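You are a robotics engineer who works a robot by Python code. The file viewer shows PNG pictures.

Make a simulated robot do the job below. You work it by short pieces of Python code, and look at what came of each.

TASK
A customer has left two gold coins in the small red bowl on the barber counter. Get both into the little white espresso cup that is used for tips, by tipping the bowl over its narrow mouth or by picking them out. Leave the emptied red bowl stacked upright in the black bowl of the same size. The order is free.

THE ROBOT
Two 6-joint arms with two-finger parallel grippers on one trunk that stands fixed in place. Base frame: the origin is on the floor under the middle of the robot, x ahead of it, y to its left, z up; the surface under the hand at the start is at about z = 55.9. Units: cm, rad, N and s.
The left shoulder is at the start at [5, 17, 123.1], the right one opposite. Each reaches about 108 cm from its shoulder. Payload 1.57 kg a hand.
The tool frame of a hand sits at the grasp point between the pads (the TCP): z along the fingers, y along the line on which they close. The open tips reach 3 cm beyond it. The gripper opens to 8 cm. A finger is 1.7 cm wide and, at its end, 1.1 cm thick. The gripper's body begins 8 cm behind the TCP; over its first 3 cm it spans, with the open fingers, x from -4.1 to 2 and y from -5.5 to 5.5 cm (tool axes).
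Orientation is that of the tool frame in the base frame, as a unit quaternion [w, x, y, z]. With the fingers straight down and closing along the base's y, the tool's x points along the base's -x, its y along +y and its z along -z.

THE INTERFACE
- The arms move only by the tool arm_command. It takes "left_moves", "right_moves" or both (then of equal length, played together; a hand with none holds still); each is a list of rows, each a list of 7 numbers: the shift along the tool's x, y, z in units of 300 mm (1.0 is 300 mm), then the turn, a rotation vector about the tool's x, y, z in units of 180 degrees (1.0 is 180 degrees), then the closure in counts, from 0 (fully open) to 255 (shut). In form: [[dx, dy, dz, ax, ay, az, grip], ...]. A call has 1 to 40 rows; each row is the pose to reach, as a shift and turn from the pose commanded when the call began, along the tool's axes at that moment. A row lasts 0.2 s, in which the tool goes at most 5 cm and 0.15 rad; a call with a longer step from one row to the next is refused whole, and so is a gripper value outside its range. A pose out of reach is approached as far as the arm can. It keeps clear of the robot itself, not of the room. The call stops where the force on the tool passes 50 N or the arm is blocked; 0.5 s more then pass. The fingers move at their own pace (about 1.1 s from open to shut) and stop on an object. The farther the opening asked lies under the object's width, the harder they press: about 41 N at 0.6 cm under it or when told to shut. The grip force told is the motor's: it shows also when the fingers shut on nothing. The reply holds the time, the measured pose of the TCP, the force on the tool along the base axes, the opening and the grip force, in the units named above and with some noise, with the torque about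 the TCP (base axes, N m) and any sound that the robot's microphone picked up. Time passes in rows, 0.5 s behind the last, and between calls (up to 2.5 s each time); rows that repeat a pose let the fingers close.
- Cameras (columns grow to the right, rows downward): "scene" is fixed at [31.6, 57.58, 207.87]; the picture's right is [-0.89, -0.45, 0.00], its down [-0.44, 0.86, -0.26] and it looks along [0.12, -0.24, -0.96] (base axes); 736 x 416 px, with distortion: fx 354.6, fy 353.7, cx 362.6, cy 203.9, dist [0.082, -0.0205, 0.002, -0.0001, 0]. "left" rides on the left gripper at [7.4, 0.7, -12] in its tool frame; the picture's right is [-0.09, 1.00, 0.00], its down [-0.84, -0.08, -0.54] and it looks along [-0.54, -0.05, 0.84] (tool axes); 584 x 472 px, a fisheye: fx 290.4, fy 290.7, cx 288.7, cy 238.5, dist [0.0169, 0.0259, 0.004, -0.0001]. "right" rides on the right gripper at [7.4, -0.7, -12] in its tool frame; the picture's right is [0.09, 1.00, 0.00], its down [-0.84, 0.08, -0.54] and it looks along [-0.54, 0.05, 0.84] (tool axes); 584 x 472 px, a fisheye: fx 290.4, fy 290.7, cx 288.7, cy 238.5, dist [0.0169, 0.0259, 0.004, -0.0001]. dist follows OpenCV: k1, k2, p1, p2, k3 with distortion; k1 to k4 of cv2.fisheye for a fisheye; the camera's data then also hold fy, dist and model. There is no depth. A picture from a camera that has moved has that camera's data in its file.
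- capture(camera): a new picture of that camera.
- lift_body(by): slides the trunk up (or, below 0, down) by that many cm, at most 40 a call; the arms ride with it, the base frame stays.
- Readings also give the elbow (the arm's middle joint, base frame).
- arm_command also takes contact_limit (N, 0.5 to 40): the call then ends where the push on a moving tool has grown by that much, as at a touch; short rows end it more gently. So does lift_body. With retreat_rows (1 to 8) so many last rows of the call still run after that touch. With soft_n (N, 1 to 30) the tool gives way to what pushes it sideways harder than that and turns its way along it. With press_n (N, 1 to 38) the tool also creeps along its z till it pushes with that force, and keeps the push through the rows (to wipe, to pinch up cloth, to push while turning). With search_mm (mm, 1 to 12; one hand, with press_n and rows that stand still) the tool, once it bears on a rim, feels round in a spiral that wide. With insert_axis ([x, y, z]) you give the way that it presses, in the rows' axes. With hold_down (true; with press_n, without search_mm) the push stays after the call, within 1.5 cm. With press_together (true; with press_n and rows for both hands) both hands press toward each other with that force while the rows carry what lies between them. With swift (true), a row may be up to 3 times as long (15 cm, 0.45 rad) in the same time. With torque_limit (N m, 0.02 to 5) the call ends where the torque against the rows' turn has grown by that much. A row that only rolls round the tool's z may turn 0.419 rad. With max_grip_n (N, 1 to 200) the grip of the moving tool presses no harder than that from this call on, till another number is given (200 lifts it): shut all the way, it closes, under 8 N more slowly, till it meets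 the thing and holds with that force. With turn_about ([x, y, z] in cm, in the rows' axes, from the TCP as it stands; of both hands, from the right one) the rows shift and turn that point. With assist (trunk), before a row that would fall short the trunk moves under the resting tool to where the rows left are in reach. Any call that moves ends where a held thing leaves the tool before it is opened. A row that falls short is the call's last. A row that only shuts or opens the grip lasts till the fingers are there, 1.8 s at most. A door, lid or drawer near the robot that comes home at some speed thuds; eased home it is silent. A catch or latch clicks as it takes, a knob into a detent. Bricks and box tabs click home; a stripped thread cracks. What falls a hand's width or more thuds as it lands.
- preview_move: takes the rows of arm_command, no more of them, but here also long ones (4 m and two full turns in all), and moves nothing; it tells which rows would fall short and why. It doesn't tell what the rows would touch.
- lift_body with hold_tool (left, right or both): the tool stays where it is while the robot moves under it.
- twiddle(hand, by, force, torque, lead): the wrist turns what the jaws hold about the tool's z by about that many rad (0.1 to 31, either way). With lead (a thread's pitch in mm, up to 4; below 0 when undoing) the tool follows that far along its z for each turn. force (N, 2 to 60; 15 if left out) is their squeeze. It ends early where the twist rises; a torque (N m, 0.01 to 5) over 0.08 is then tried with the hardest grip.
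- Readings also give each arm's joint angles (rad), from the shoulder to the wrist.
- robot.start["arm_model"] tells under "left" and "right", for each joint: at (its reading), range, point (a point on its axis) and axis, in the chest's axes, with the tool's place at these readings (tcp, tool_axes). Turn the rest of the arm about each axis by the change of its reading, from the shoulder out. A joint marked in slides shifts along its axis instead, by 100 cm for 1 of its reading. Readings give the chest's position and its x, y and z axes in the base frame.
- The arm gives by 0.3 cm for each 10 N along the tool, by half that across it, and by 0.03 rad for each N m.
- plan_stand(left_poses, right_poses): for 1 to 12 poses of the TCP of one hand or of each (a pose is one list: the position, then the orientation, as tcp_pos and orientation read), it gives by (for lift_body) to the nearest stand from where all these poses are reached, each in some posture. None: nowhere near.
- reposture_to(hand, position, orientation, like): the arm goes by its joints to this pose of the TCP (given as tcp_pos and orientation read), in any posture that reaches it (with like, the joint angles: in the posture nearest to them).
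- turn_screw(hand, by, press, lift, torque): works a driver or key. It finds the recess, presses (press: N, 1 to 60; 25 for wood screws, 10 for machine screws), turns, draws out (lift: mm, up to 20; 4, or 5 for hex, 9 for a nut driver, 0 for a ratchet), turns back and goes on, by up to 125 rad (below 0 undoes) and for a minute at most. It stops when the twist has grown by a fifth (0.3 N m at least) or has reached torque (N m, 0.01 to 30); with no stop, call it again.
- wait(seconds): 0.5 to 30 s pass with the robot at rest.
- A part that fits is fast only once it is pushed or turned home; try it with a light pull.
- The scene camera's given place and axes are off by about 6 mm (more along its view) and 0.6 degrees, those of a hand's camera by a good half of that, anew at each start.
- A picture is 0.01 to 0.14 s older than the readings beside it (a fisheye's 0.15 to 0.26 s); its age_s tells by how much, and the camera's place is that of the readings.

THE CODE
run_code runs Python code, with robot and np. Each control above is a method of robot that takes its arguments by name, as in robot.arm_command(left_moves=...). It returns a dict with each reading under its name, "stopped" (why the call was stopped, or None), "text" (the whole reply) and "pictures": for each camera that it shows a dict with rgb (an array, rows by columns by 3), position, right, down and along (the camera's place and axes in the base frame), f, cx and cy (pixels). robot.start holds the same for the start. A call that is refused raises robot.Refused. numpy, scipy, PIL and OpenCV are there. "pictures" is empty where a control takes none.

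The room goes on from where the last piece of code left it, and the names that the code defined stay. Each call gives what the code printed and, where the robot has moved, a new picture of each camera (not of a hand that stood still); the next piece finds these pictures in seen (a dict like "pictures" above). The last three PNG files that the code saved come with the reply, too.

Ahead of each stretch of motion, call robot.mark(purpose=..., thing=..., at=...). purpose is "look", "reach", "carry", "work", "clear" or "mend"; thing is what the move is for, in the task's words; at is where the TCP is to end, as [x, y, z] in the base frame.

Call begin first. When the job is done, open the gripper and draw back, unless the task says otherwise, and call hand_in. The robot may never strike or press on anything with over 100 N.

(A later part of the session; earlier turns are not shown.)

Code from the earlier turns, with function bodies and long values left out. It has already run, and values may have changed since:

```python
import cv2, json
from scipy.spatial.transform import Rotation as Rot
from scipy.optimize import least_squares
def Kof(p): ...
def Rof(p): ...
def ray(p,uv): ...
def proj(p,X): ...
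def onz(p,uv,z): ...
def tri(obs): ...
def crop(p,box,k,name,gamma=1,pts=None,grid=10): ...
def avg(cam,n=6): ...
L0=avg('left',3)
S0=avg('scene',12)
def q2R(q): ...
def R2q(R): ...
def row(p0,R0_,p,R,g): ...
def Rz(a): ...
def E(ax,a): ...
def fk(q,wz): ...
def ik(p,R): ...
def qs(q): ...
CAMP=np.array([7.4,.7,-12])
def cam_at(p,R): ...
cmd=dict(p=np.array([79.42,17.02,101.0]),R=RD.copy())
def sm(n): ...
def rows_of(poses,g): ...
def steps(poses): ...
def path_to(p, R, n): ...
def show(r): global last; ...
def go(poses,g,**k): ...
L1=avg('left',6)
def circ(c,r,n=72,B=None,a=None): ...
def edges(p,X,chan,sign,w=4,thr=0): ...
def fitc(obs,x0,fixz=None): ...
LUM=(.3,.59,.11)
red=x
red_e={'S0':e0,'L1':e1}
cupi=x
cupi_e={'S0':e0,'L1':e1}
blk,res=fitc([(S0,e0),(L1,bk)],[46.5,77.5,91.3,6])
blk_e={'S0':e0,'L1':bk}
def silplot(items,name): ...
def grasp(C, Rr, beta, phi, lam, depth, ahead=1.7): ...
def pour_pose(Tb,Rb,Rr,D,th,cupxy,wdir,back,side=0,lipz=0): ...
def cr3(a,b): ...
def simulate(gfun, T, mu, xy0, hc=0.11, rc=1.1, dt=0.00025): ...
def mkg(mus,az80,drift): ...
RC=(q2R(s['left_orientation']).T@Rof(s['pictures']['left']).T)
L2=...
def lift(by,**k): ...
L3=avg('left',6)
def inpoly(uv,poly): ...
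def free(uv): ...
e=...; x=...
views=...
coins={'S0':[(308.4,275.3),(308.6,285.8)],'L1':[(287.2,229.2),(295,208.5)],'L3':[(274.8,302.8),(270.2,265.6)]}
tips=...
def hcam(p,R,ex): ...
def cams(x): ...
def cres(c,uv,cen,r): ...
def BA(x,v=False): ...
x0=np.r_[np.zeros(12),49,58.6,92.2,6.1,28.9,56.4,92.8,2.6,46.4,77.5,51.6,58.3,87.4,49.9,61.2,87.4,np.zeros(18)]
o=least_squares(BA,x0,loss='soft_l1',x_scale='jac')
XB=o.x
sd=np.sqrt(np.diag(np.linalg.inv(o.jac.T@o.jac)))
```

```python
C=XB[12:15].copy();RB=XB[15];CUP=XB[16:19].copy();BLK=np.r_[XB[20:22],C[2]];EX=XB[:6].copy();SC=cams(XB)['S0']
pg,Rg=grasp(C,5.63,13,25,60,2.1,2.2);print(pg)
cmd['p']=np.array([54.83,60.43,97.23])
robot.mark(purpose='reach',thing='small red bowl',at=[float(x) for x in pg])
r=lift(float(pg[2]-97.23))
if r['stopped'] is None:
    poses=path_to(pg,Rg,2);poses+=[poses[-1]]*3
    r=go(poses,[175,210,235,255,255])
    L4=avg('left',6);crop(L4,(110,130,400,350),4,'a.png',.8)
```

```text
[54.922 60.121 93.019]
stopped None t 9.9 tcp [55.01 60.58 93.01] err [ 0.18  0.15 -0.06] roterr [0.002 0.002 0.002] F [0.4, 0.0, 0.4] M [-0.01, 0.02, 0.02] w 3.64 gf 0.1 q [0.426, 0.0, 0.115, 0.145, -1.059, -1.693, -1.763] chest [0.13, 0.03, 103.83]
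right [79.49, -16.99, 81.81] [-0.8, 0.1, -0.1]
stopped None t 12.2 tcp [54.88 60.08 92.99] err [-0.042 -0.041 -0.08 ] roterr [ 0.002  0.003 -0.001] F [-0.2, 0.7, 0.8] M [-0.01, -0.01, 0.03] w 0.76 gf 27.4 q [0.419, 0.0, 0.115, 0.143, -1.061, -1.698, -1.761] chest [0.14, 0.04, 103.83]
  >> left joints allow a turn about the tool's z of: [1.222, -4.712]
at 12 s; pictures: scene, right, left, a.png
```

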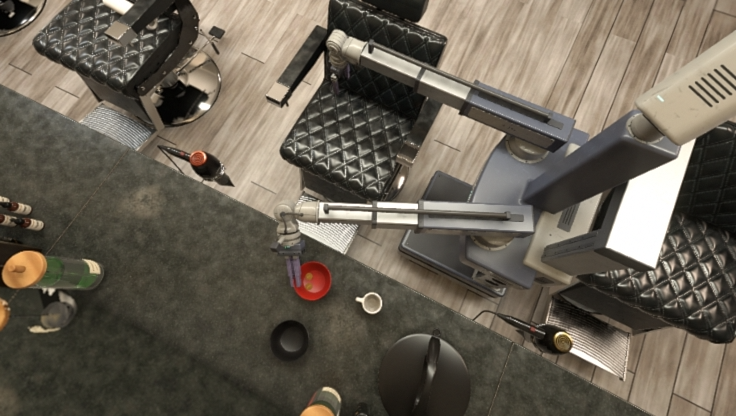

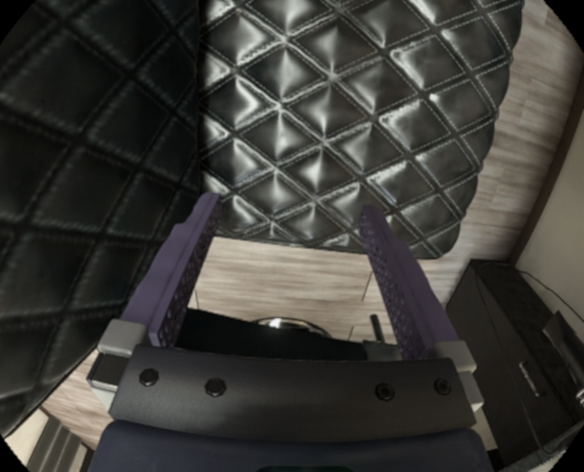

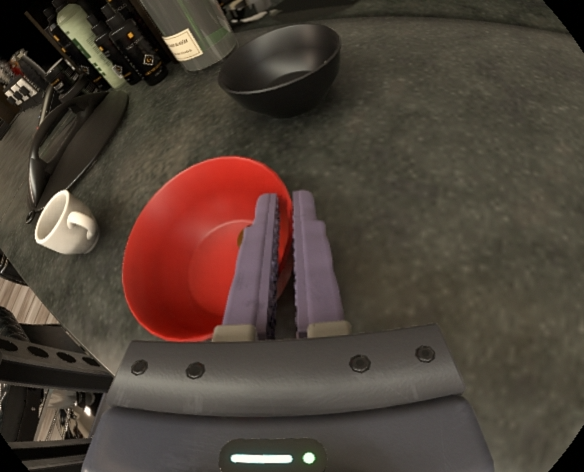

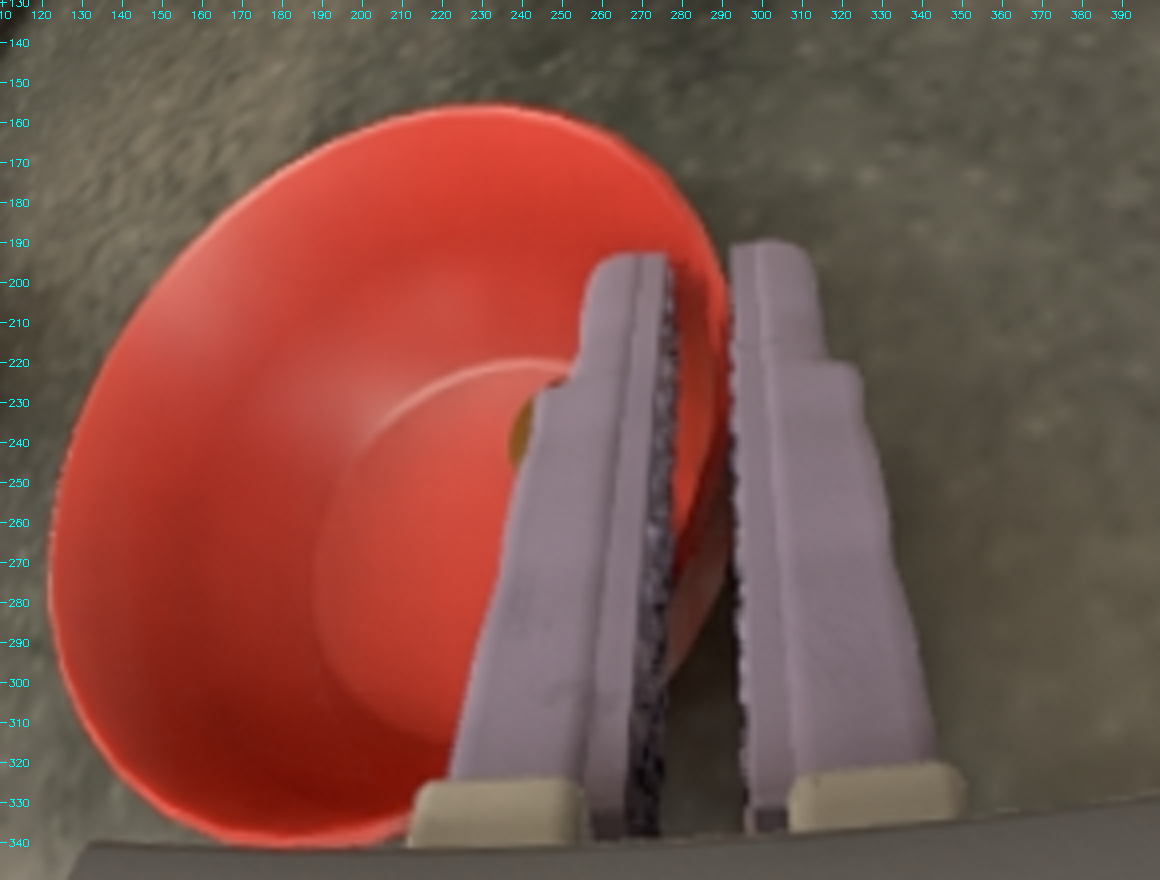

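```python
TC=hcam(np.zeros(3),np.eye(3),EX)
def free2(uv): return uv[~(inpoly(uv,[[256,191],[312,187],[326,220],[352,322],[352,345],[210,345],[212,322],[222,320],[243,226]])|(uv[:,1]>338))]
def bowlfit(P,c0,B0,fl=None,show_=None):
    c=dict(TC);c['rgb']=P['rgb'];c0=c0.copy();B0=B0.copy()
    def resid(uv,cen,B,z,r):
        d=ray(c,uv)@B;o_=(c['position']-cen)@B;t=(z-o_[2])/d[:,2];Q=o_+d*t[:,None];return np.hypot(Q[:,0],Q[:,1])-r
    for w in (10,4,3):
        e=free2(edges(c,circ(c0,RB,120,B0),(1,-.35,-.35),-1,w,6))
        def f(x):
            B=B0@Rot.from_rotvec([x[3],x[4],0]).as_matrix();return np.r_[resid(e,c0+x[:3],B,0,RB)]
        o=least_squares(f,np.zeros(5),loss='cauchy',f_scale=.03);x=o.x;c0=c0+x[:3];B0=B0@Rot.from_rotvec([x[3],x[4],0]).as_matrix()
    print('fit',len(e),np.median(np.abs(o.fun)).round(3),'centre',c0,'axis',B0[:,2])
    if show_:crop(P,(40,100,370,360),4,show_,.9,np.r_[proj(c,circ(c0,RB,90,B0)),proj(c,circ(c0-4.55*B0[:,2],3.52,50,B0))])
    return c0,B0
cT=Rg.T@(C-pg);BT=Rg.T.copy();print('planned',cT,BT[:,2])
cT,BT=bowlfit(L4,cT,BT)
robot.mark(purpose='carry',thing='small red bowl with two gold coins',at=[36.0,58.0,108.0])
r=lift(2.5)
L5=avg('left',6);cT,BT=bowlfit(L5,cT,BT,show_='a.png');print(Rg@BT[:,2])
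```

```text
planned [-0.803 -5.486  1.414] [ 0.844 -0.225 -0.487]
fit 78 0.009 centre [-0.85  -5.369  1.688] axis [ 0.845 -0.22  -0.487]
stopped None t 13.2 tcp [54.87 60.1  95.55] err [-0.052 -0.021 -0.02 ] roterr [ 0.002  0.003 -0.001] F [0.1, 0.4, -1.9] M [0.0, 0.02, -0.02] w 0.76 gf 26.7 q [0.421, 0.0, 0.115, 0.143, -1.061, -1.698, -1.761] chest [0.02, 0.02, 106.33]
right [79.45, -16.94, 84.2] [-0.6, 0.1, 0.5]
fit 78 0.008 centre [-0.858 -5.367  1.691] axis [ 0.845 -0.22  -0.488]
[0.004 0.002 1.   ]
at 13 s; pictures: scene, right, left, a.png
```

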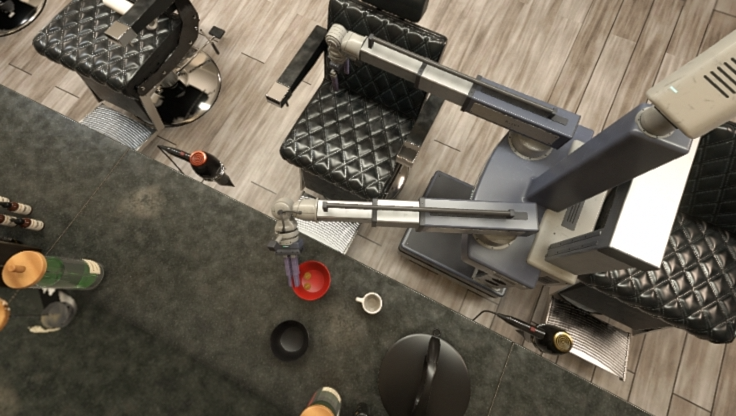

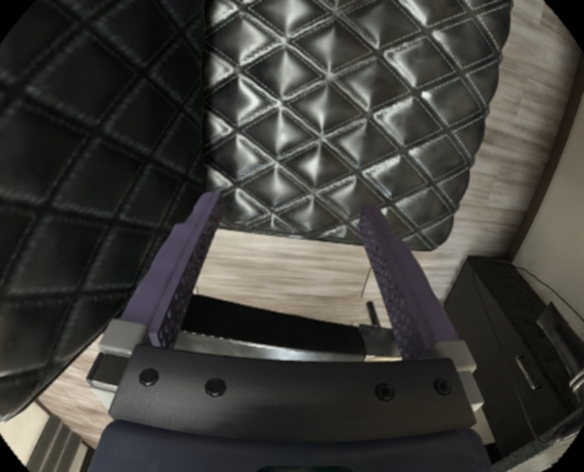

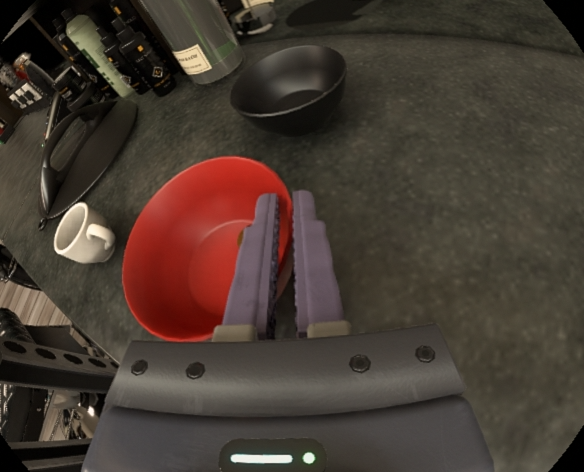

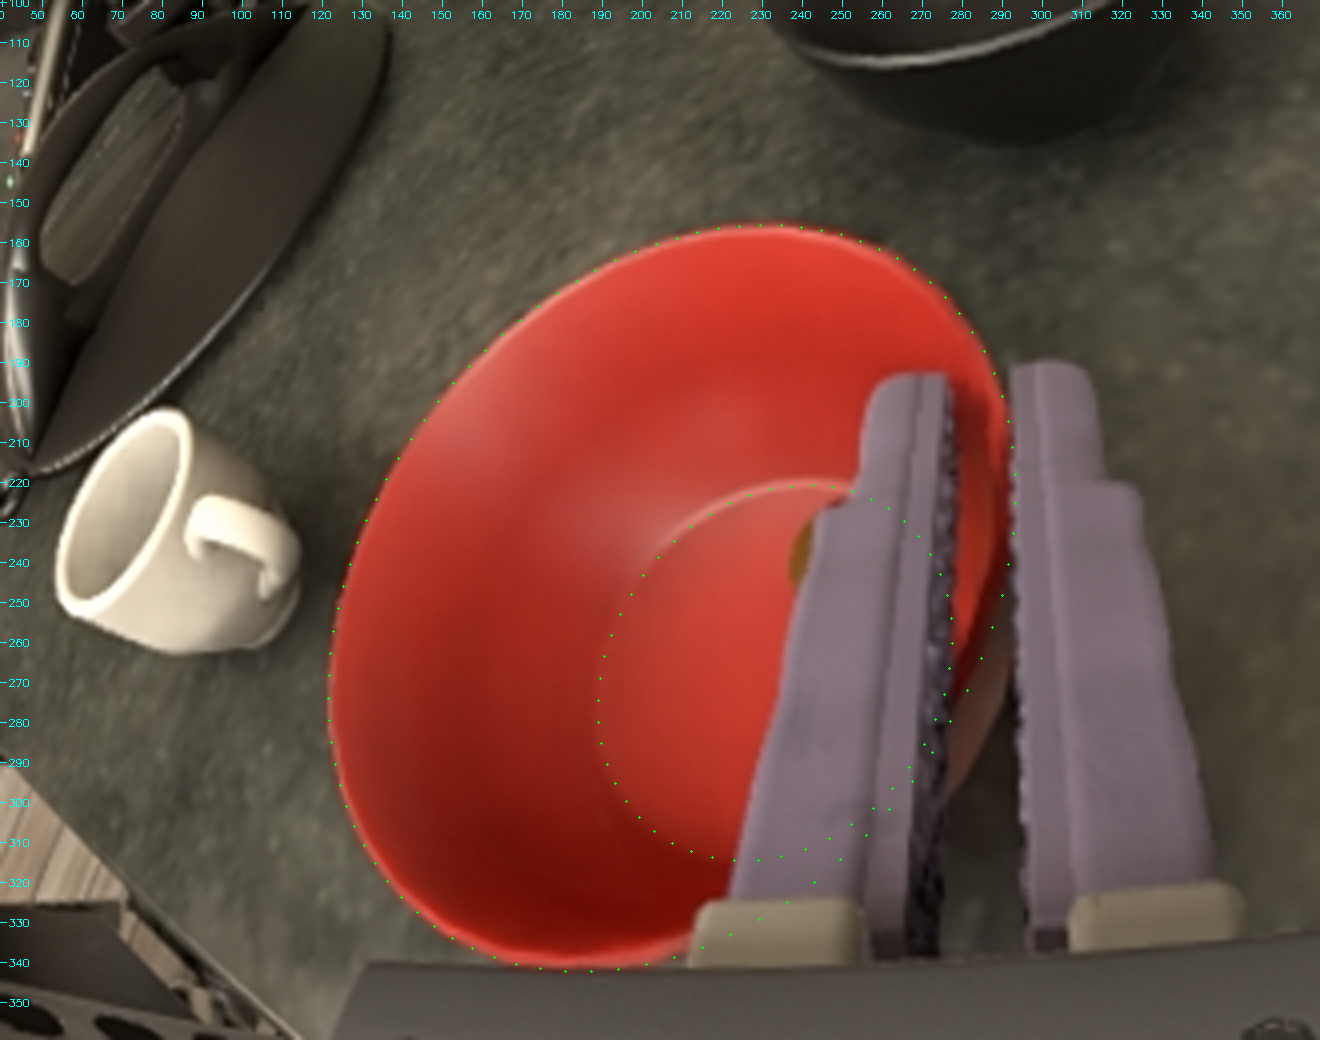

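```python
oprof=np.array([[0,-4.9],[2,-4.9],[3.75,-4.9],[4.5,-4.25],[5.0,-3.55],[5.4,-2.7],[5.7,-1.5],[5.85,-.7],[5.97,0]])
BP=np.concatenate([circ([0,0,z],r_,90) for r_,z in oprof])
def bowl_w(p,R): return p+R@cT,R@BT
def clear(p,R):
    c,B=bowl_w(p,R);P=c+BP@B.T
    def dcyl(cen,rad): 
        a=np.hypot(*(P[:,:2]-cen[:2]).T)-rad;b=P[:,2]-cen[2];return np.where((a<0)&(b<0),np.maximum(a,b),np.hypot(np.maximum(a,0),np.maximum(b,0))).min()
    g=-B[2];return np.round([np.degrees(np.arccos(B[2,2])),np.degrees(np.arctan2(g[1],g[0]))%360,P[:,2].min(),dcyl(CUP,3.2),dcyl(CUP+[4.2,1,-.5],1.3),dcyl(BLK,6)],2)
def PP(D,th,lipz,back=.9,side=-.8,wdir=-56): return pour_pose(-BT.T@cT,BT.T,RB,D,th,CUP[:2],wdir,back,side,lipz)
wz=(cmd['p']-22*cmd['R'][:,2])[2];print(wz)
D=7.0
for th in (62,68,75,85,95,105,115,125,132):
    p,R,i=PP(D,th,CUP[2]+.8);print(th,qs(ik(p,R)[0]),clear(p,R),round(i['yaw']),p)
p,R,i=PP(D,68,wz-D)
poses=path_to(p,R,20);print(steps(poses))
for a in poses[1::2]:print(clear(*a),qs(ik(*a)[0]))
print(robot.preview_move(left_moves=rows_of(poses,255))['text'])
prof=np.array([[0,-4.7],[3.52,-4.7],[4.4,-3.95],[5.05,-2.95],[5.45,-1.6],[5.75,0]])
sg=np.diff(prof,axis=0);PN=np.c_[sg[:,1],-sg[:,0]];PN/=np.linalg.norm(PN,axis=1,keepdims=True);PD=(PN*prof[:-1]).sum(1)
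allp=[(cmd['p'],cmd['R'])]+poses+[poses[-1]]*2+[PP(D,th,94)[:2] for th in np.linspace(68,132,24)]
G=np.array([-(R@BT)[2] for p,R in allp]);mus=np.repeat([.15,.25,.35,.5,.7,.9,1.0],2)
gf=lambda t:981*np.array([np.interp(t/.2,np.arange(len(G)),G[:,k]) for k in range(3)])[:,None]*np.ones(len(mus))
out=simulate(gf,len(G)*.2,mus,np.tile([[2.37,-.45],[.72,2.28]],(7,1)))
for i in range(0,14,2): print(mus[i],[None if o is None else np.round(o,1).tolist() for o in out[i:i+2]])
```

```text
106.28807071263759
62 [ 29.7  42.3 -95.6 -78.3 -49.9] [ 62.   237.18  93.45   0.31   0.96  13.44] -125 [ 35.142  58.8   103.388]
68 [ 29.3  42.3 -97.1 -81.1 -43.6] [ 68.   234.39  93.78   0.47   1.25  14.18] -124 [ 34.434  58.219 103.97 ]
75 [ 28.9  42.3 -98.5 -84.5 -36.3] [ 75.   231.18  94.11   0.65   1.6   14.75] -123 [ 33.554  57.473 104.517]
85 [ 28.4  42.4 -99.8 -89.7 -26. ] [ 85.   226.45  94.26   0.78   1.9   15.36] -121 [ 32.247  56.281 105.036]
95 [  27.8   42.4 -100.4  -95.   -15.6] [ 95.   221.29  94.26   0.78   2.11  16.03] -118 [ 30.944  54.953 105.221]
105 [  27.1   42.5 -100.1 -100.4   -4.7] [105.   215.34  94.26   0.78   2.19  16.83] -115 [ 29.723  53.503 105.055]
115 [  26.3   42.5  -98.8 -105.8    6.9] [115.   207.98  94.26   0.78   2.17  17.62] -109 [ 28.67   51.953 104.519]
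125 [  25.3   42.7  -96.4 -110.9   20.1] [125.   198.08  94.26   0.78   2.11  18.32] -102 [ 27.901  50.326 103.583]
132 [  24.3   42.8  -93.9 -114.2   30.9] [132.   188.22  94.26   0.78   2.05  18.68] -94 [ 27.633  49.165 102.648]
(np.float64(1.8796800176319828), 0.08902804110924568)
[  1.69 239.7   90.33  10.4    8.15   6.82] [ 24.1  65.  -61.4 -96.5 -99.4]
[  6.87 236.08  90.38   8.92   6.72   6.86] [ 24.1  62.7 -63.7 -94.5 -95.4]
[ 14.51 235.4   90.68   6.88   4.78   7.06] [ 24.3  59.6 -67.3 -91.7 -89.4]
[ 23.79 235.09  91.4    4.73   2.83   7.66] [ 24.5  55.9 -72.  -88.8 -82. ]
[ 33.89 234.9   92.63   3.06   1.55   8.9 ] [ 25.1  52.2 -77.4 -86.2 -73.7]
[ 43.98 234.74  94.21   2.42   1.67  10.92] [ 25.9  48.8 -83.1 -84.  -65.1]
[ 53.26 234.61  95.87   2.88   2.93  13.36] [ 27.   46.1 -88.5 -82.5 -57. ]
[ 60.9  234.5   97.35   3.98   4.47  15.02] [ 28.1  44.  -93.  -81.6 -50.1]
[ 66.09 234.42  98.4    4.94   5.6   15.84] [ 29.   42.7 -96.  -81.2 -45.4]
[ 68.   234.39  98.78   5.33   6.06  16.14] [ 29.3  42.3 -97.1 -81.1 -43.6]
every row is in reach
0.15 [[92.3, 0.6, 1.1, 11.0, -2.8, 45.5], [92.1, 0.7, -1.0, 10.7, -2.5, 41.3]]
0.25 [[97.7, 0.7, 1.4, 11.0, -1.2, 47.0], [97.7, 0.7, -0.8, 11.1, -2.4, 42.8]]
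0.35 [[102.3, 0.8, 1.6, 10.0, -1.6, 44.9], [102.6, 0.6, -0.5, 10.1, -0.5, 42.2]]
0.5 [[109.0, 0.9, 1.9, 10.6, -1.8, 47.1], [109.0, 0.6, -0.3, 7.6, -3.2, 40.7]]
0.7 [[114.3, 0.9, 2.1, 7.6, -4.5, 48.7], [117.5, 0.6, 0.6, 6.6, -0.5, 40.8]]
0.9 [[118.7, 0.9, 2.2, 4.2, -3.0, 47.8], [124.8, 0.7, 1.2, 8.2, -1.7, 44.5]]
1.0 [[122.6, 1.1, 2.7, 7.7, -3.1, 54.1], [126.8, 0.7, 1.3, 5.6, -2.4, 40.6]]
at 13 s; pictures: scene
```

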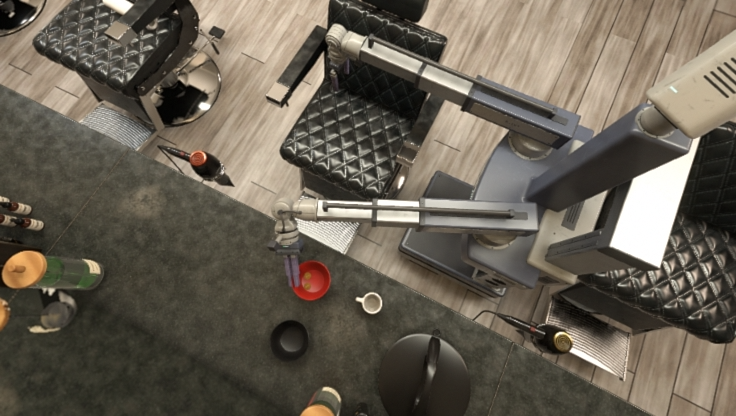

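```python
def path_to(p,R,n,ep=1.,er=1.):
    wz=(cmd['p']-22*cmd['R'][:,2])[2];rv=Rot.from_matrix(cmd['R'].T@R).as_rotvec();out=[]
    f=lambda u,e:u**e if e>=1 else 1-(1-u)**(1/e)
    for u in np.clip(sm(n),0,1):
        Ru=cmd['R']@Rot.from_rotvec(rv*f(u,er)).as_matrix();pu=cmd['p']+(np.array(p)-cmd['p'])*f(u,ep);pu[2]=wz+22*Ru[2,2];out.append((pu,Ru))
    return out
p,R,i=PP(D,68,wz-D,.9,0)
poses=path_to(p,R,20,1.5);print(steps(poses),np.min([clear(*a) for a in poses],0))
robot.mark(purpose='carry',thing='small red bowl with two gold coins',at=[float(x) for x in PP(D,68,CUP[2]+.9,.9,0)[0]])
r=go(poses,255)
L6=avg('left',6);cT6,BT6=bowlfit(L6,cT,BT,show_='a.png')
S6=avg('scene',6);crop(S6,(310,240,410,340),9,'b.png',.9)
```

```text
(np.float64(2.036036995768553), 0.08901660610733779) [  0.3  234.39  90.32   3.73   2.95   6.79]
stopped None t 17.6 tcp [ 35.13  57.66 108.98] err [ 0.015 -0.038  0.001] roterr [0.003 0.005 0.001] F [-0.3, 0.4, -0.7] M [-0.04, 0.0, 0.0] w 0.76 gf 26.8 q [0.492, 0.0, 0.002, 0.023, -1.7, -1.422, -0.763] chest [-0.01, 0.01, 106.33]
  >> left joints allow a turn about the tool's z of: [2.094, -3.665]
fit 79 0.011 centre [-0.836 -5.366  1.771] axis [ 0.845 -0.223 -0.486]
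at 18 s; pictures: scene, left, a.png, b.png
```

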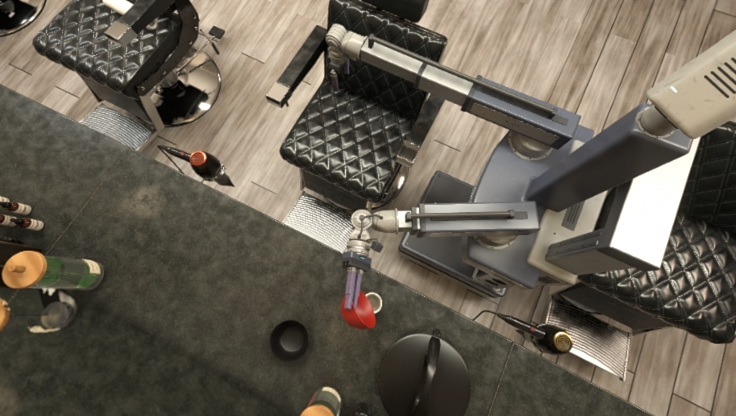

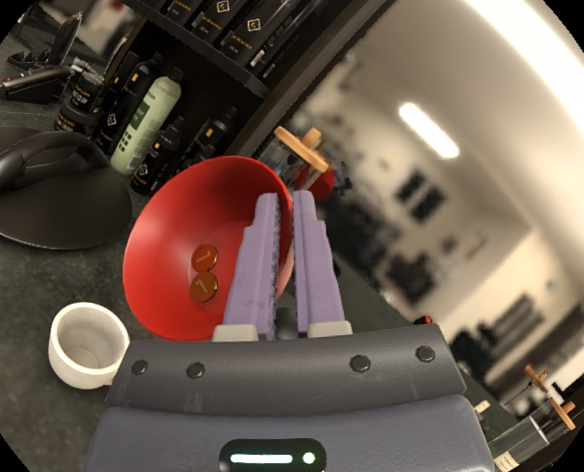

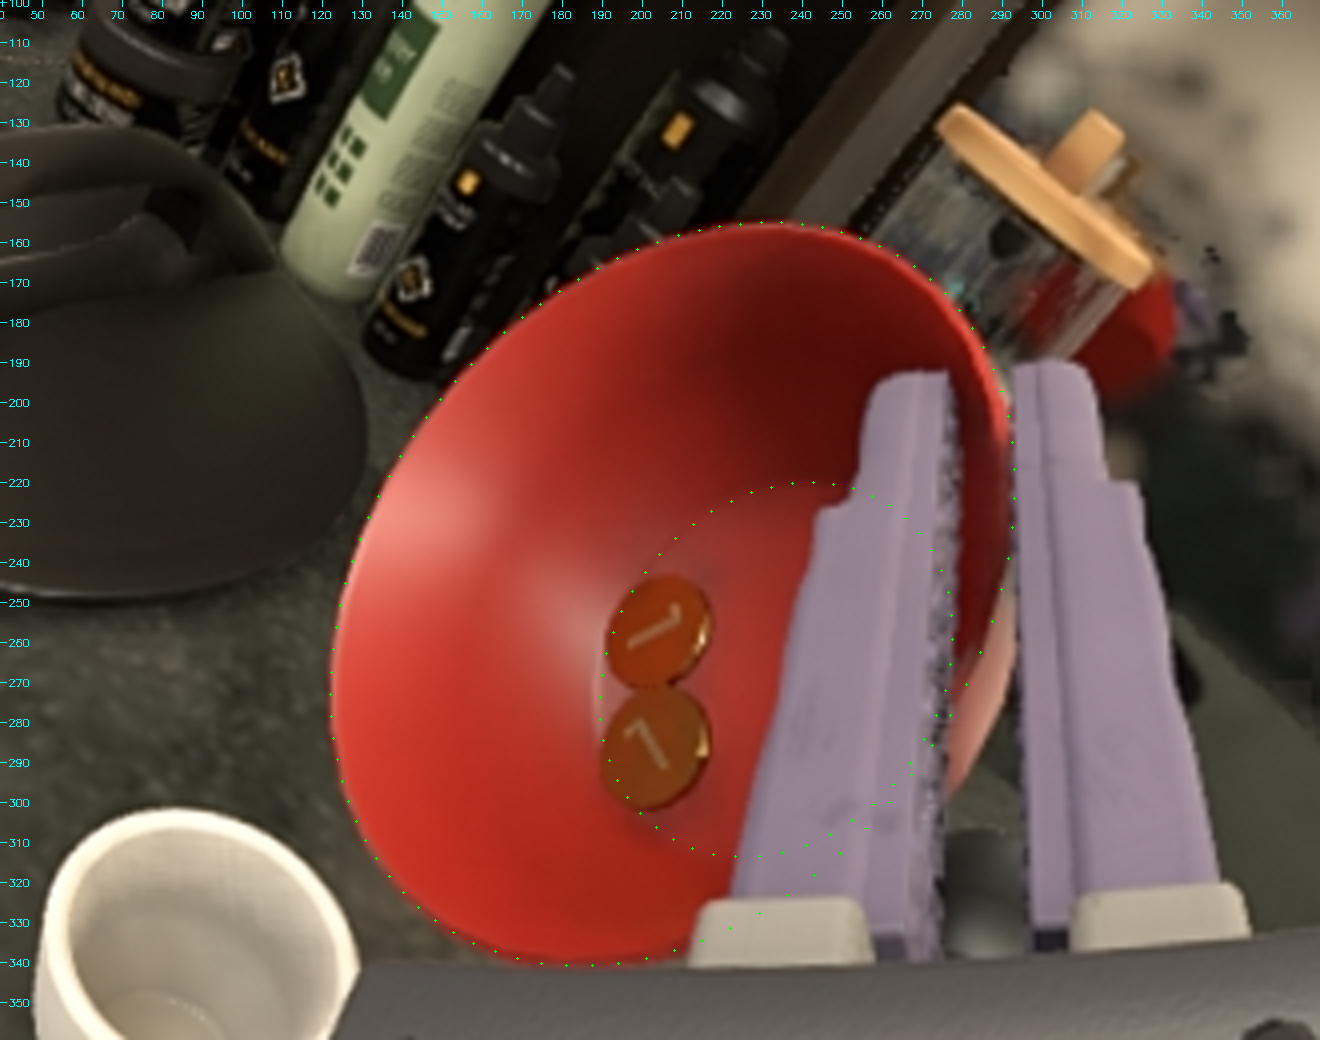

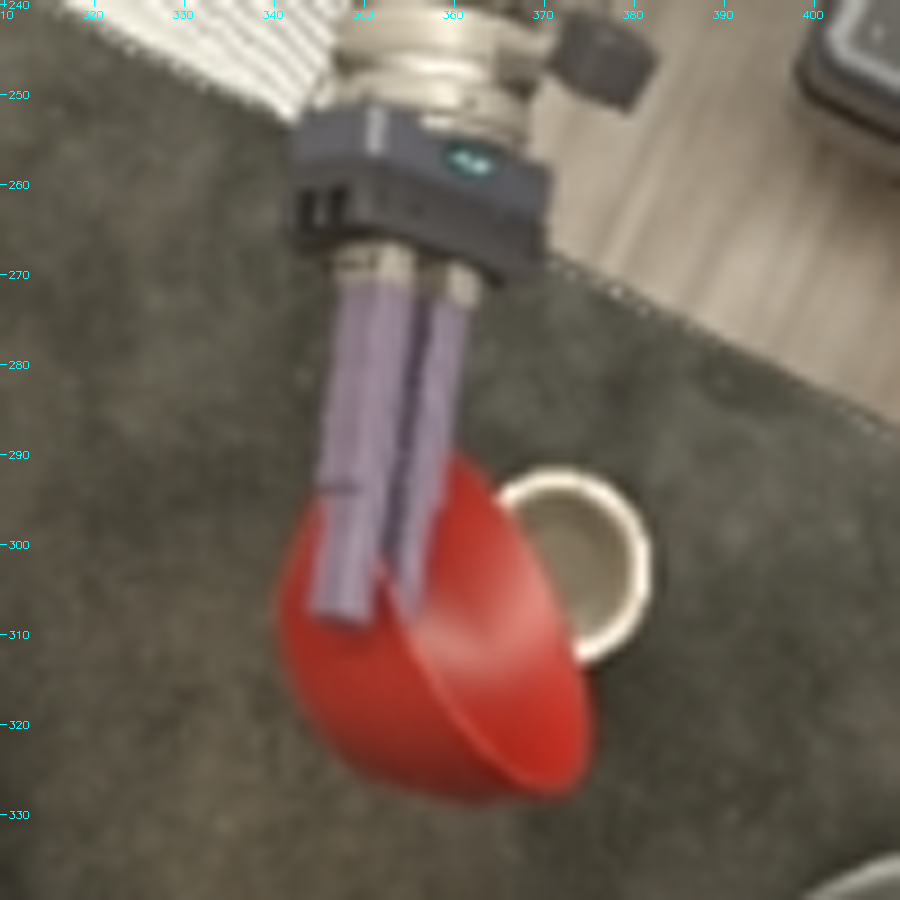

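```python
cT,BT=(cT+cT6)/2,BT6
def inbowl(uv,z=-4.45):
    d=ray(TC,uv)@BT;o_=(TC['position']-cT)@BT;return o_+d*((z-o_[2])/d[:,2])[:,None]
cn=inbowl([[204,256.8],[203,285.7]]);print(cn,np.hypot(cn[:,0],cn[:,1]),np.degrees(np.arctan2(cn[:,1],cn[:,0]))%360,np.linalg.norm(cn[0]-cn[1]))
def curpose(P):
    R=Rof(P).T@RC.T;U,_,V=np.linalg.svd(R+q2R(last['left_orientation']));return (np.array(last['left_tcp_pos'])+cmd['p'])/2,U@V
def cupfit(P,name=None,mask=None):
    p,R=curpose(P);c=hcam(p,R,EX);c['rgb']=P['rgb'];x=CUP.copy()
    for w in (5,3):
        e=edges(c,circ(x,2.585),LUM,1,w,2.5);e=e[~inpoly(e,[[131,340],[440,322],[480,470],[80,470],[103,405]])]
        if mask is not None:e=e[~inpoly(e,mask)]
        o=least_squares(lambda y:cres(c,e,y,2.585),x,loss='cauchy',f_scale=.5);x=o.x
    print('cup',x,len(e),np.median(np.abs(o.fun)),'fixed z',fitc([(c,e)],np.r_[CUP,2.6],CUP[2])[0])
    if name:crop(P,(35,240,215,400),6,name,1.6,np.r_[e,proj(c,circ(CUP,2.585,24))])
    return x
cup6=cupfit(L6,'a.png')
p6,R6=curpose(L6);print(clear(p6,R6))
c_,B_=bowl_w(p6,R6);crop(S6,(330,275,395,340),14,'b.png',.9,np.r_[proj(SC,circ(c_,RB,50,B_)),proj(SC,circ(CUP,2.585,30))])
def setprof(pr):
    global PN,PD
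    pr=np.array(pr,float);sg=np.diff(pr,axis=0);PN=np.c_[sg[:,1],-sg[:,0]];PN/=np.linalg.norm(PN,axis=1,keepdims=True);PD=(PN*pr[:-1]).sum(1)
allp=[(cmd['p'],cmd['R'])]*2+[PP(D,th,94)[:2] for th in np.linspace(68,132,24)]
G=np.array([-(R@BT)[2] for p,R in allp]);mus=np.repeat([.2,.3,.4,.5,.6,.8,1.0],2)
xy=cn[:,:2]/np.hypot(cn[:,0],cn[:,1])[:,None]*2.4;m_=xy.mean(0);xy=m_+(xy-m_)/np.linalg.norm(xy[0]-m_)*1.105
for pr in ([[0,-4.7],[3.52,-4.7],[4.4,-3.95],[5.05,-2.95],[5.45,-1.6],[5.75,0]],[[0,-4.7],[3.52,-4.7],[5.2,-2.5],[5.75,0]],[[0,-4.7],[3.52,-4.7],[5.75,0]]):
    setprof(pr);out=simulate(gf,len(G)*.2,mus,np.tile(xy,(7,1)));print(pr)
    for i in range(0,14,2): print(mus[i],[None if o is None else np.round(o,1).tolist() for o in out[i:i+2]])
```

```text
[[-2.427 -0.083 -4.45 ]
 [-1.378 -2.093 -4.45 ]] [2.428 2.505] [181.948 236.642] 2.2675028560192216
cup [29.503 56.36  93.96 ] 72 0.1448725158842804 fixed z [29.36  56.664 93.478  2.65 ]
[ 68.06 234.66  98.82   5.36   5.96  16.13]
[[0, -4.7], [3.52, -4.7], [4.4, -3.95], [5.05, -2.95], [5.45, -1.6], [5.75, 0]]
0.2 [[92.9, 0.5, -0.0, 8.2, 1.0, 40.9], [90.5, 0.5, 1.4, 6.6, -2.7, 42.3]]
0.3 [[99.9, 0.6, 0.1, 9.1, 0.3, 41.5], [95.8, 0.7, 1.0, 9.5, -6.2, 43.7]]
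0.4 [[103.9, 0.6, 0.1, 8.5, 0.4, 41.6], [101.3, 0.7, 1.3, 8.1, -2.6, 46.1]]
0.5 [[108.4, 0.6, -0.0, 9.8, 0.2, 41.4], [106.7, 0.6, 1.4, 5.9, -3.4, 43.6]]
0.6 [[112.7, 0.6, 0.1, 8.6, -0.3, 41.1], [110.8, 0.7, 1.6, 5.2, -3.5, 45.0]]
0.8 [[121.7, 0.6, 0.5, 7.4, -0.5, 40.9], [118.0, 0.8, 1.8, 7.2, -3.7, 44.8]]
1.0 [[126.8, 0.6, 0.7, 5.9, -1.6, 39.2], [124.6, 1.0, 2.4, 7.3, -1.3, 52.2]]
[[0, -4.7], [3.52, -4.7], [5.2, -2.5], [5.75, 0]]
0.2 [[92.6, 0.5, 0.1, 9.0, -0.3, 41.4], [87.7, 0.4, 1.2, 5.3, -3.6, 43.4]]
0.3 [[98.5, 0.7, -0.3, 13.1, 1.4, 40.5], [97.5, 0.8, 1.5, 11.7, -2.7, 47.6]]
0.4 [[103.5, 0.7, -0.0, 10.9, 0.9, 42.3], [101.4, 0.8, 1.3, 10.2, -4.9, 44.9]]
0.5 [[109.0, 0.7, -0.0, 11.5, 0.1, 40.2], [107.8, 0.9, 1.7, 11.8, -3.1, 48.9]]
0.6 [[113.1, 0.7, -0.1, 10.4, 0.3, 38.9], [112.6, 0.9, 1.9, 11.5, -1.8, 48.7]]
0.8 [[120.6, 0.7, 0.3, 9.5, -0.7, 41.8], [119.6, 1.0, 2.1, 9.4, -2.8, 49.9]]
1.0 [[125.7, 0.7, 0.6, 8.0, -0.5, 44.3], [124.5, 1.1, 2.3, 8.7, -3.0, 50.8]]
[[0, -4.7], [3.52, -4.7], [5.75, 0]]
0.2 [[78.4, 0.6, -0.2, 10.7, 1.3, 41.1], [80.2, 0.8, 0.0, 17.3, -3.5, 43.6]]
0.3 [[87.8, 1.0, 0.1, 22.9, -0.3, 45.4], [84.6, 0.5, 0.4, 10.2, -2.0, 42.6]]
0.4 [[91.4, 0.8, 0.2, 23.3, 0.9, 49.8], [90.6, 0.9, 0.3, 11.7, -4.2, 40.4]]
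0.5 [[95.4, 0.8, 0.0, 16.7, 0.5, 44.3], [93.3, 0.7, 0.5, 14.1, -3.0, 42.2]]
0.6 [[101.6, 0.9, -0.3, 21.1, 2.7, 44.8], [100.8, 1.0, 1.0, 18.9, -4.0, 45.7]]
0.8 [[108.6, 0.8, -0.1, 17.7, 1.5, 45.7], [107.5, 0.9, 1.0, 15.8, -3.7, 46.0]]
1.0 [[114.9, 0.8, -0.2, 15.1, 1.0, 45.1], [113.5, 0.9, 1.3, 15.7, -3.4, 50.0]]
at 18 s; pictures: a.png, b.png
```

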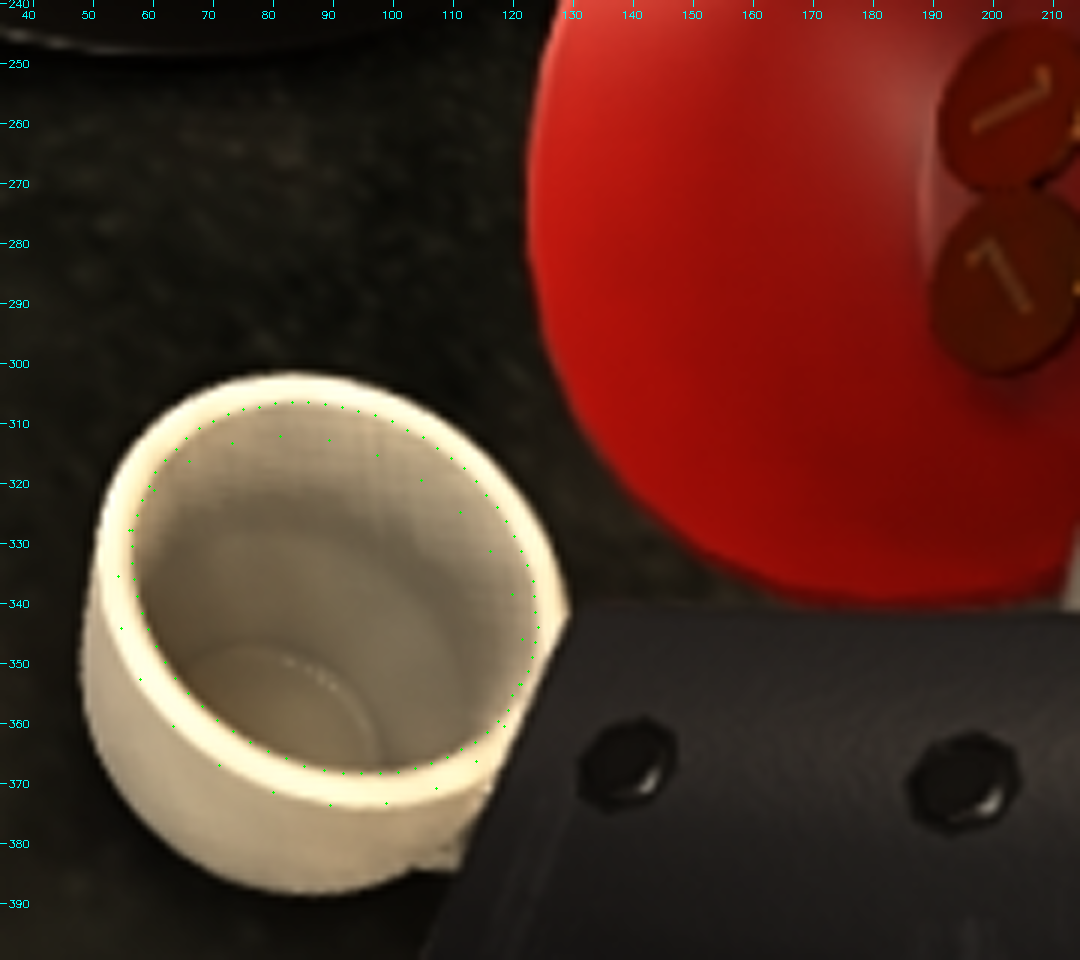

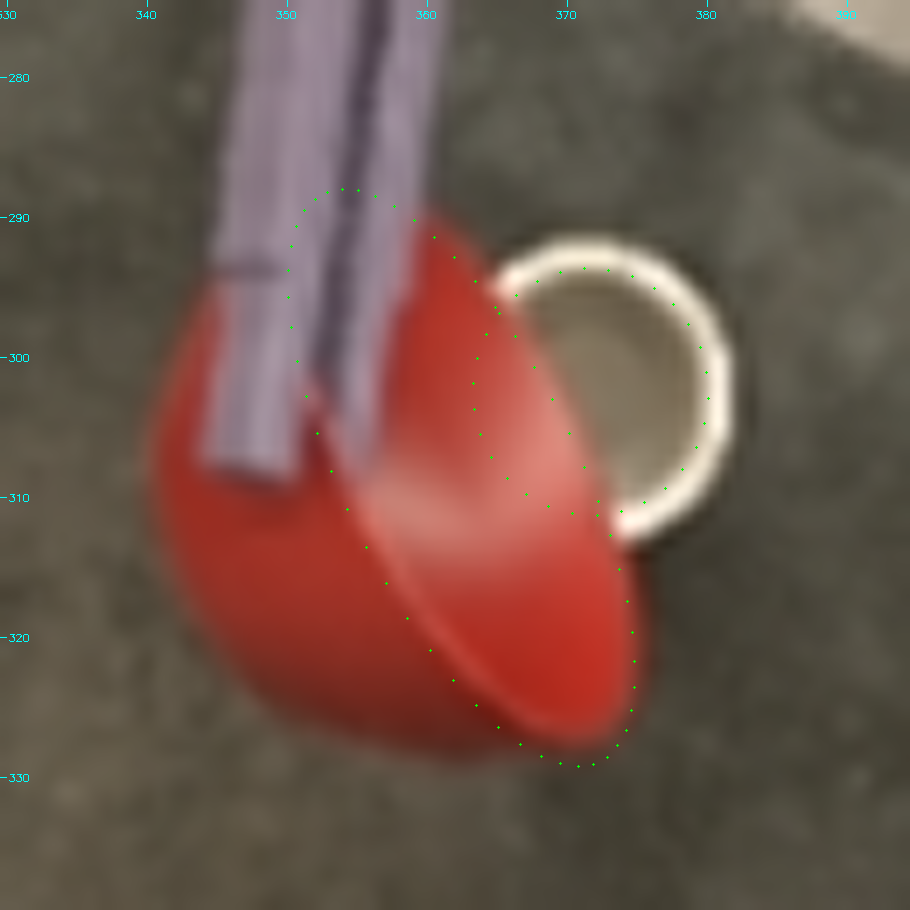

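```python
r=lift(-4.4)
L7=avg('left',6);S7=avg('scene',8)
bm=proj(TC,circ(cT,RB,60,BT))
cup7=cupfit(L7,'a.png',bm)
p7,R7=curpose(L7);print(clear(p7,R7))
c_,B_=bowl_w(p7,R7);crop(S7,(330,275,395,340),14,'b.png',.9,np.r_[proj(SC,circ(c_,RB,50,B_)),proj(SC,circ(CUP,2.585,30))])
```

```text
stopped None t 18.6 tcp [ 35.13  57.52 104.66] err [ 0.015 -0.178  0.161] roterr [0.003 0.005 0.001] F [0.4, 0.3, -0.5] M [-0.03, -0.02, 0.03] w 0.76 gf 26.8 q [0.492, 0.0, 0.002, 0.021, -1.7, -1.422, -0.763] chest [0.05, 0.12, 101.85]
right [79.3, -17.07, 79.78] [0.8, 0.1, 0.4]
cup [29.688 56.054 93.903] 52 0.16138625070796894 fixed z [29.536 56.391 93.451  2.658]
[ 68.08 234.67  94.42   1.01   1.62  14.5 ]
at 19 s; pictures: scene, right, left, a.png, b.png
```

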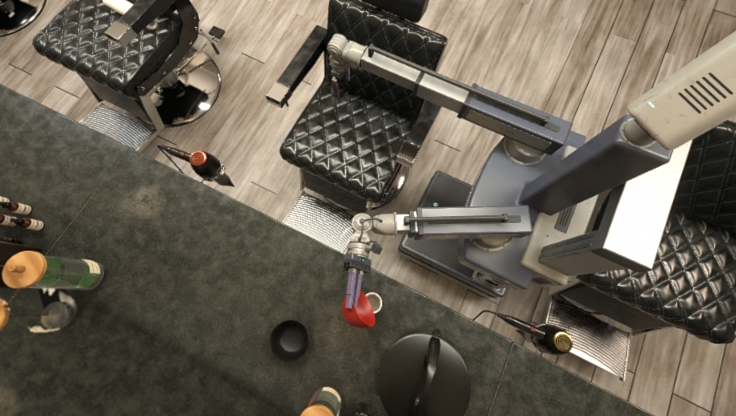

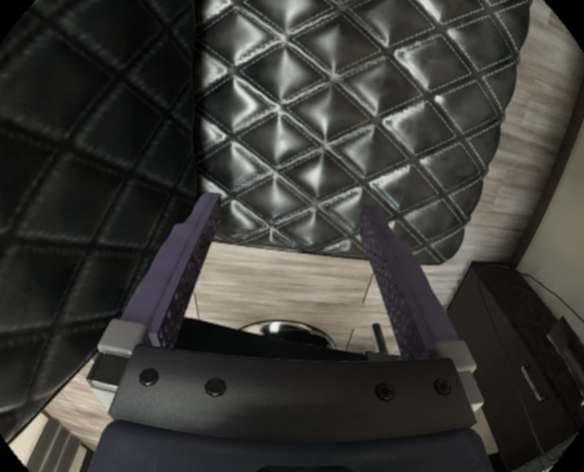

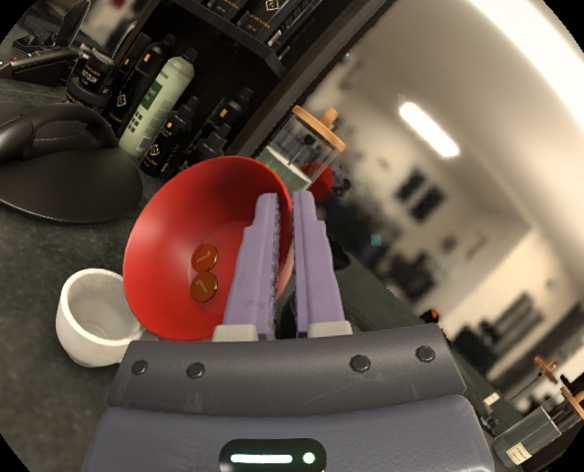

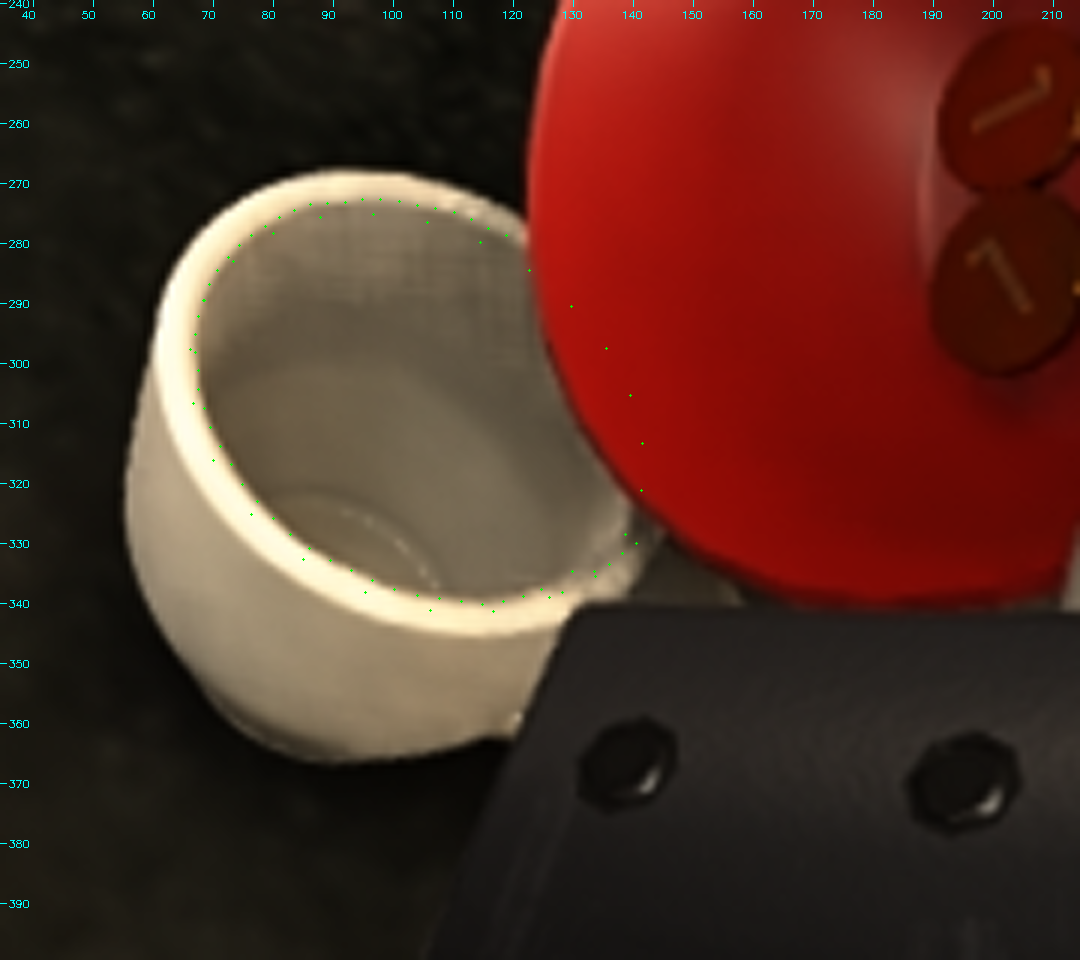

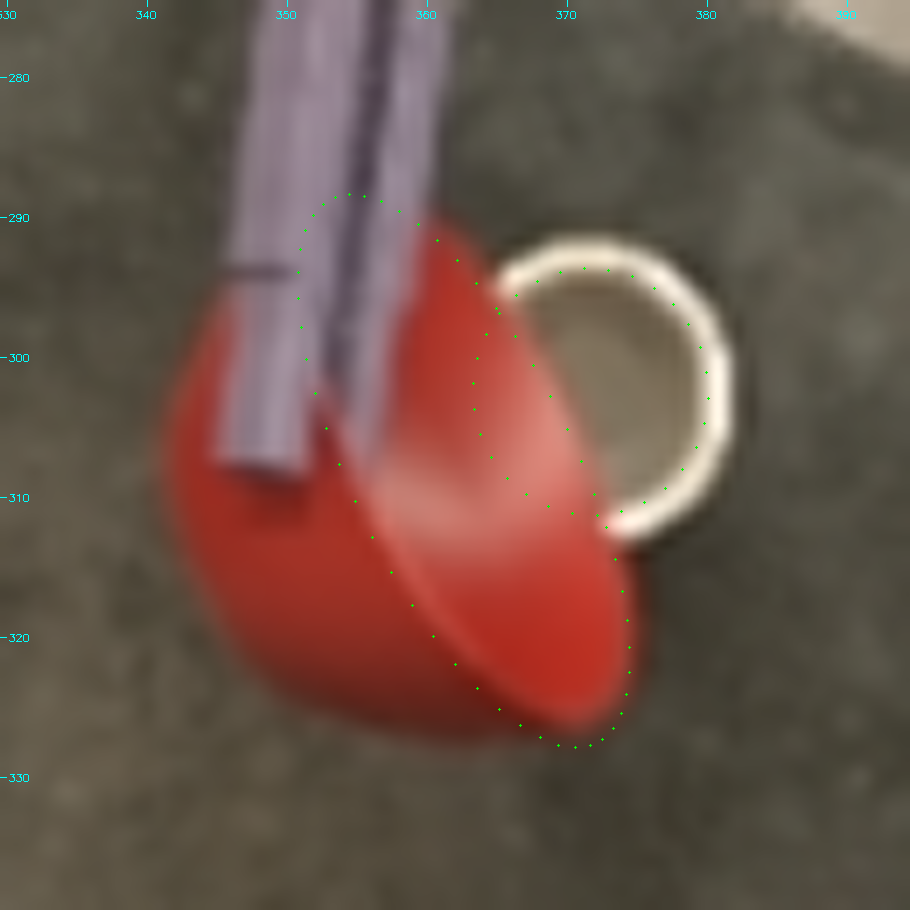

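```python
CUP=np.array([29.5,56.42,93.6]);wz=(cmd['p']-22*cmd['R'][:,2])[2]
def pourp(th):
    Dd=np.interp(th,[68,82],[7.0,7.45]);side=-np.interp(th,[68,80,95,102,110,120,127],[0,.25,.3,.5,.75,1.1,1.4]);back=np.interp(th,[68,80,105,120],[.9,1.25,1.25,1.1])
    return PP(Dd,th,wz-Dd,back,side)[:2]
ths=np.r_[69.5,72,np.linspace(75,110,16),111.5,112,112]
poses=[pourp(t) for t in ths];print(steps(poses))
for a in poses[::3]:print(clear(*a),qs(ik(*a)[0]))
pv=robot.preview_move(left_moves=rows_of(poses,255))['text'];print(pv)
if 'every row' in pv:
    robot.mark(purpose='work',thing='tip the two gold coins from the red bowl into the white espresso cup',at=[float(x) for x in poses[-1][0]])
    r=go(poses,255)
    L8=avg('left',4);S8=avg('scene',4)
    crop(L8,(40,140,320,380),4,'a.png',.9);crop(S8,(320,250,430,350),9,'b.png',.9)
```

```text
(np.float64(0.4927552294126349), 0.06039206187575238)
[ 69.5  233.51  94.33   0.86   1.42  14.35] [ 28.6  42.4 -97.3 -81.6 -42. ]
[ 77.33 229.26  94.42   0.82   1.56  14.58] [ 28.5  42.4 -98.2 -84.8 -33.5]
[ 84.33 225.58  94.34   0.74   1.63  14.83] [ 28.3  42.4 -98.7 -88.2 -26. ]
[ 91.33 222.1   94.34   0.74   1.76  15.25] [ 27.9  42.5 -99.2 -91.9 -18.7]
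[ 98.33 218.27  94.34   0.74   1.88  15.76] [ 27.6  42.5 -99.2 -95.6 -11.2]
[105.33 213.96  94.34   0.74   1.95  16.38] [ 27.4  42.5 -98.9 -99.4  -3.5]
[111.5  209.57  94.34   0.74   2.05  17.  ] [  27.1   42.5  -98.2 -102.9    3.6]
every row is in reach
stopped None t 23.0 tcp [ 28.8   52.86 104.95] err [-0.065 -0.117  0.119] roterr [0.006 0.001 0.001] F [-0.2, -0.1, -0.5] M [-0.01, 0.02, 0.03] w 0.76 gf 27.3 q [0.471, 0.0, 0.003, 0.023, -1.716, -1.805, 0.073] chest [0.03, -0.03, 101.94]
  >> left joints allow a turn about the tool's z of: [2.967, -2.793]
at 23 s; pictures: scene, left, a.png, b.png
```

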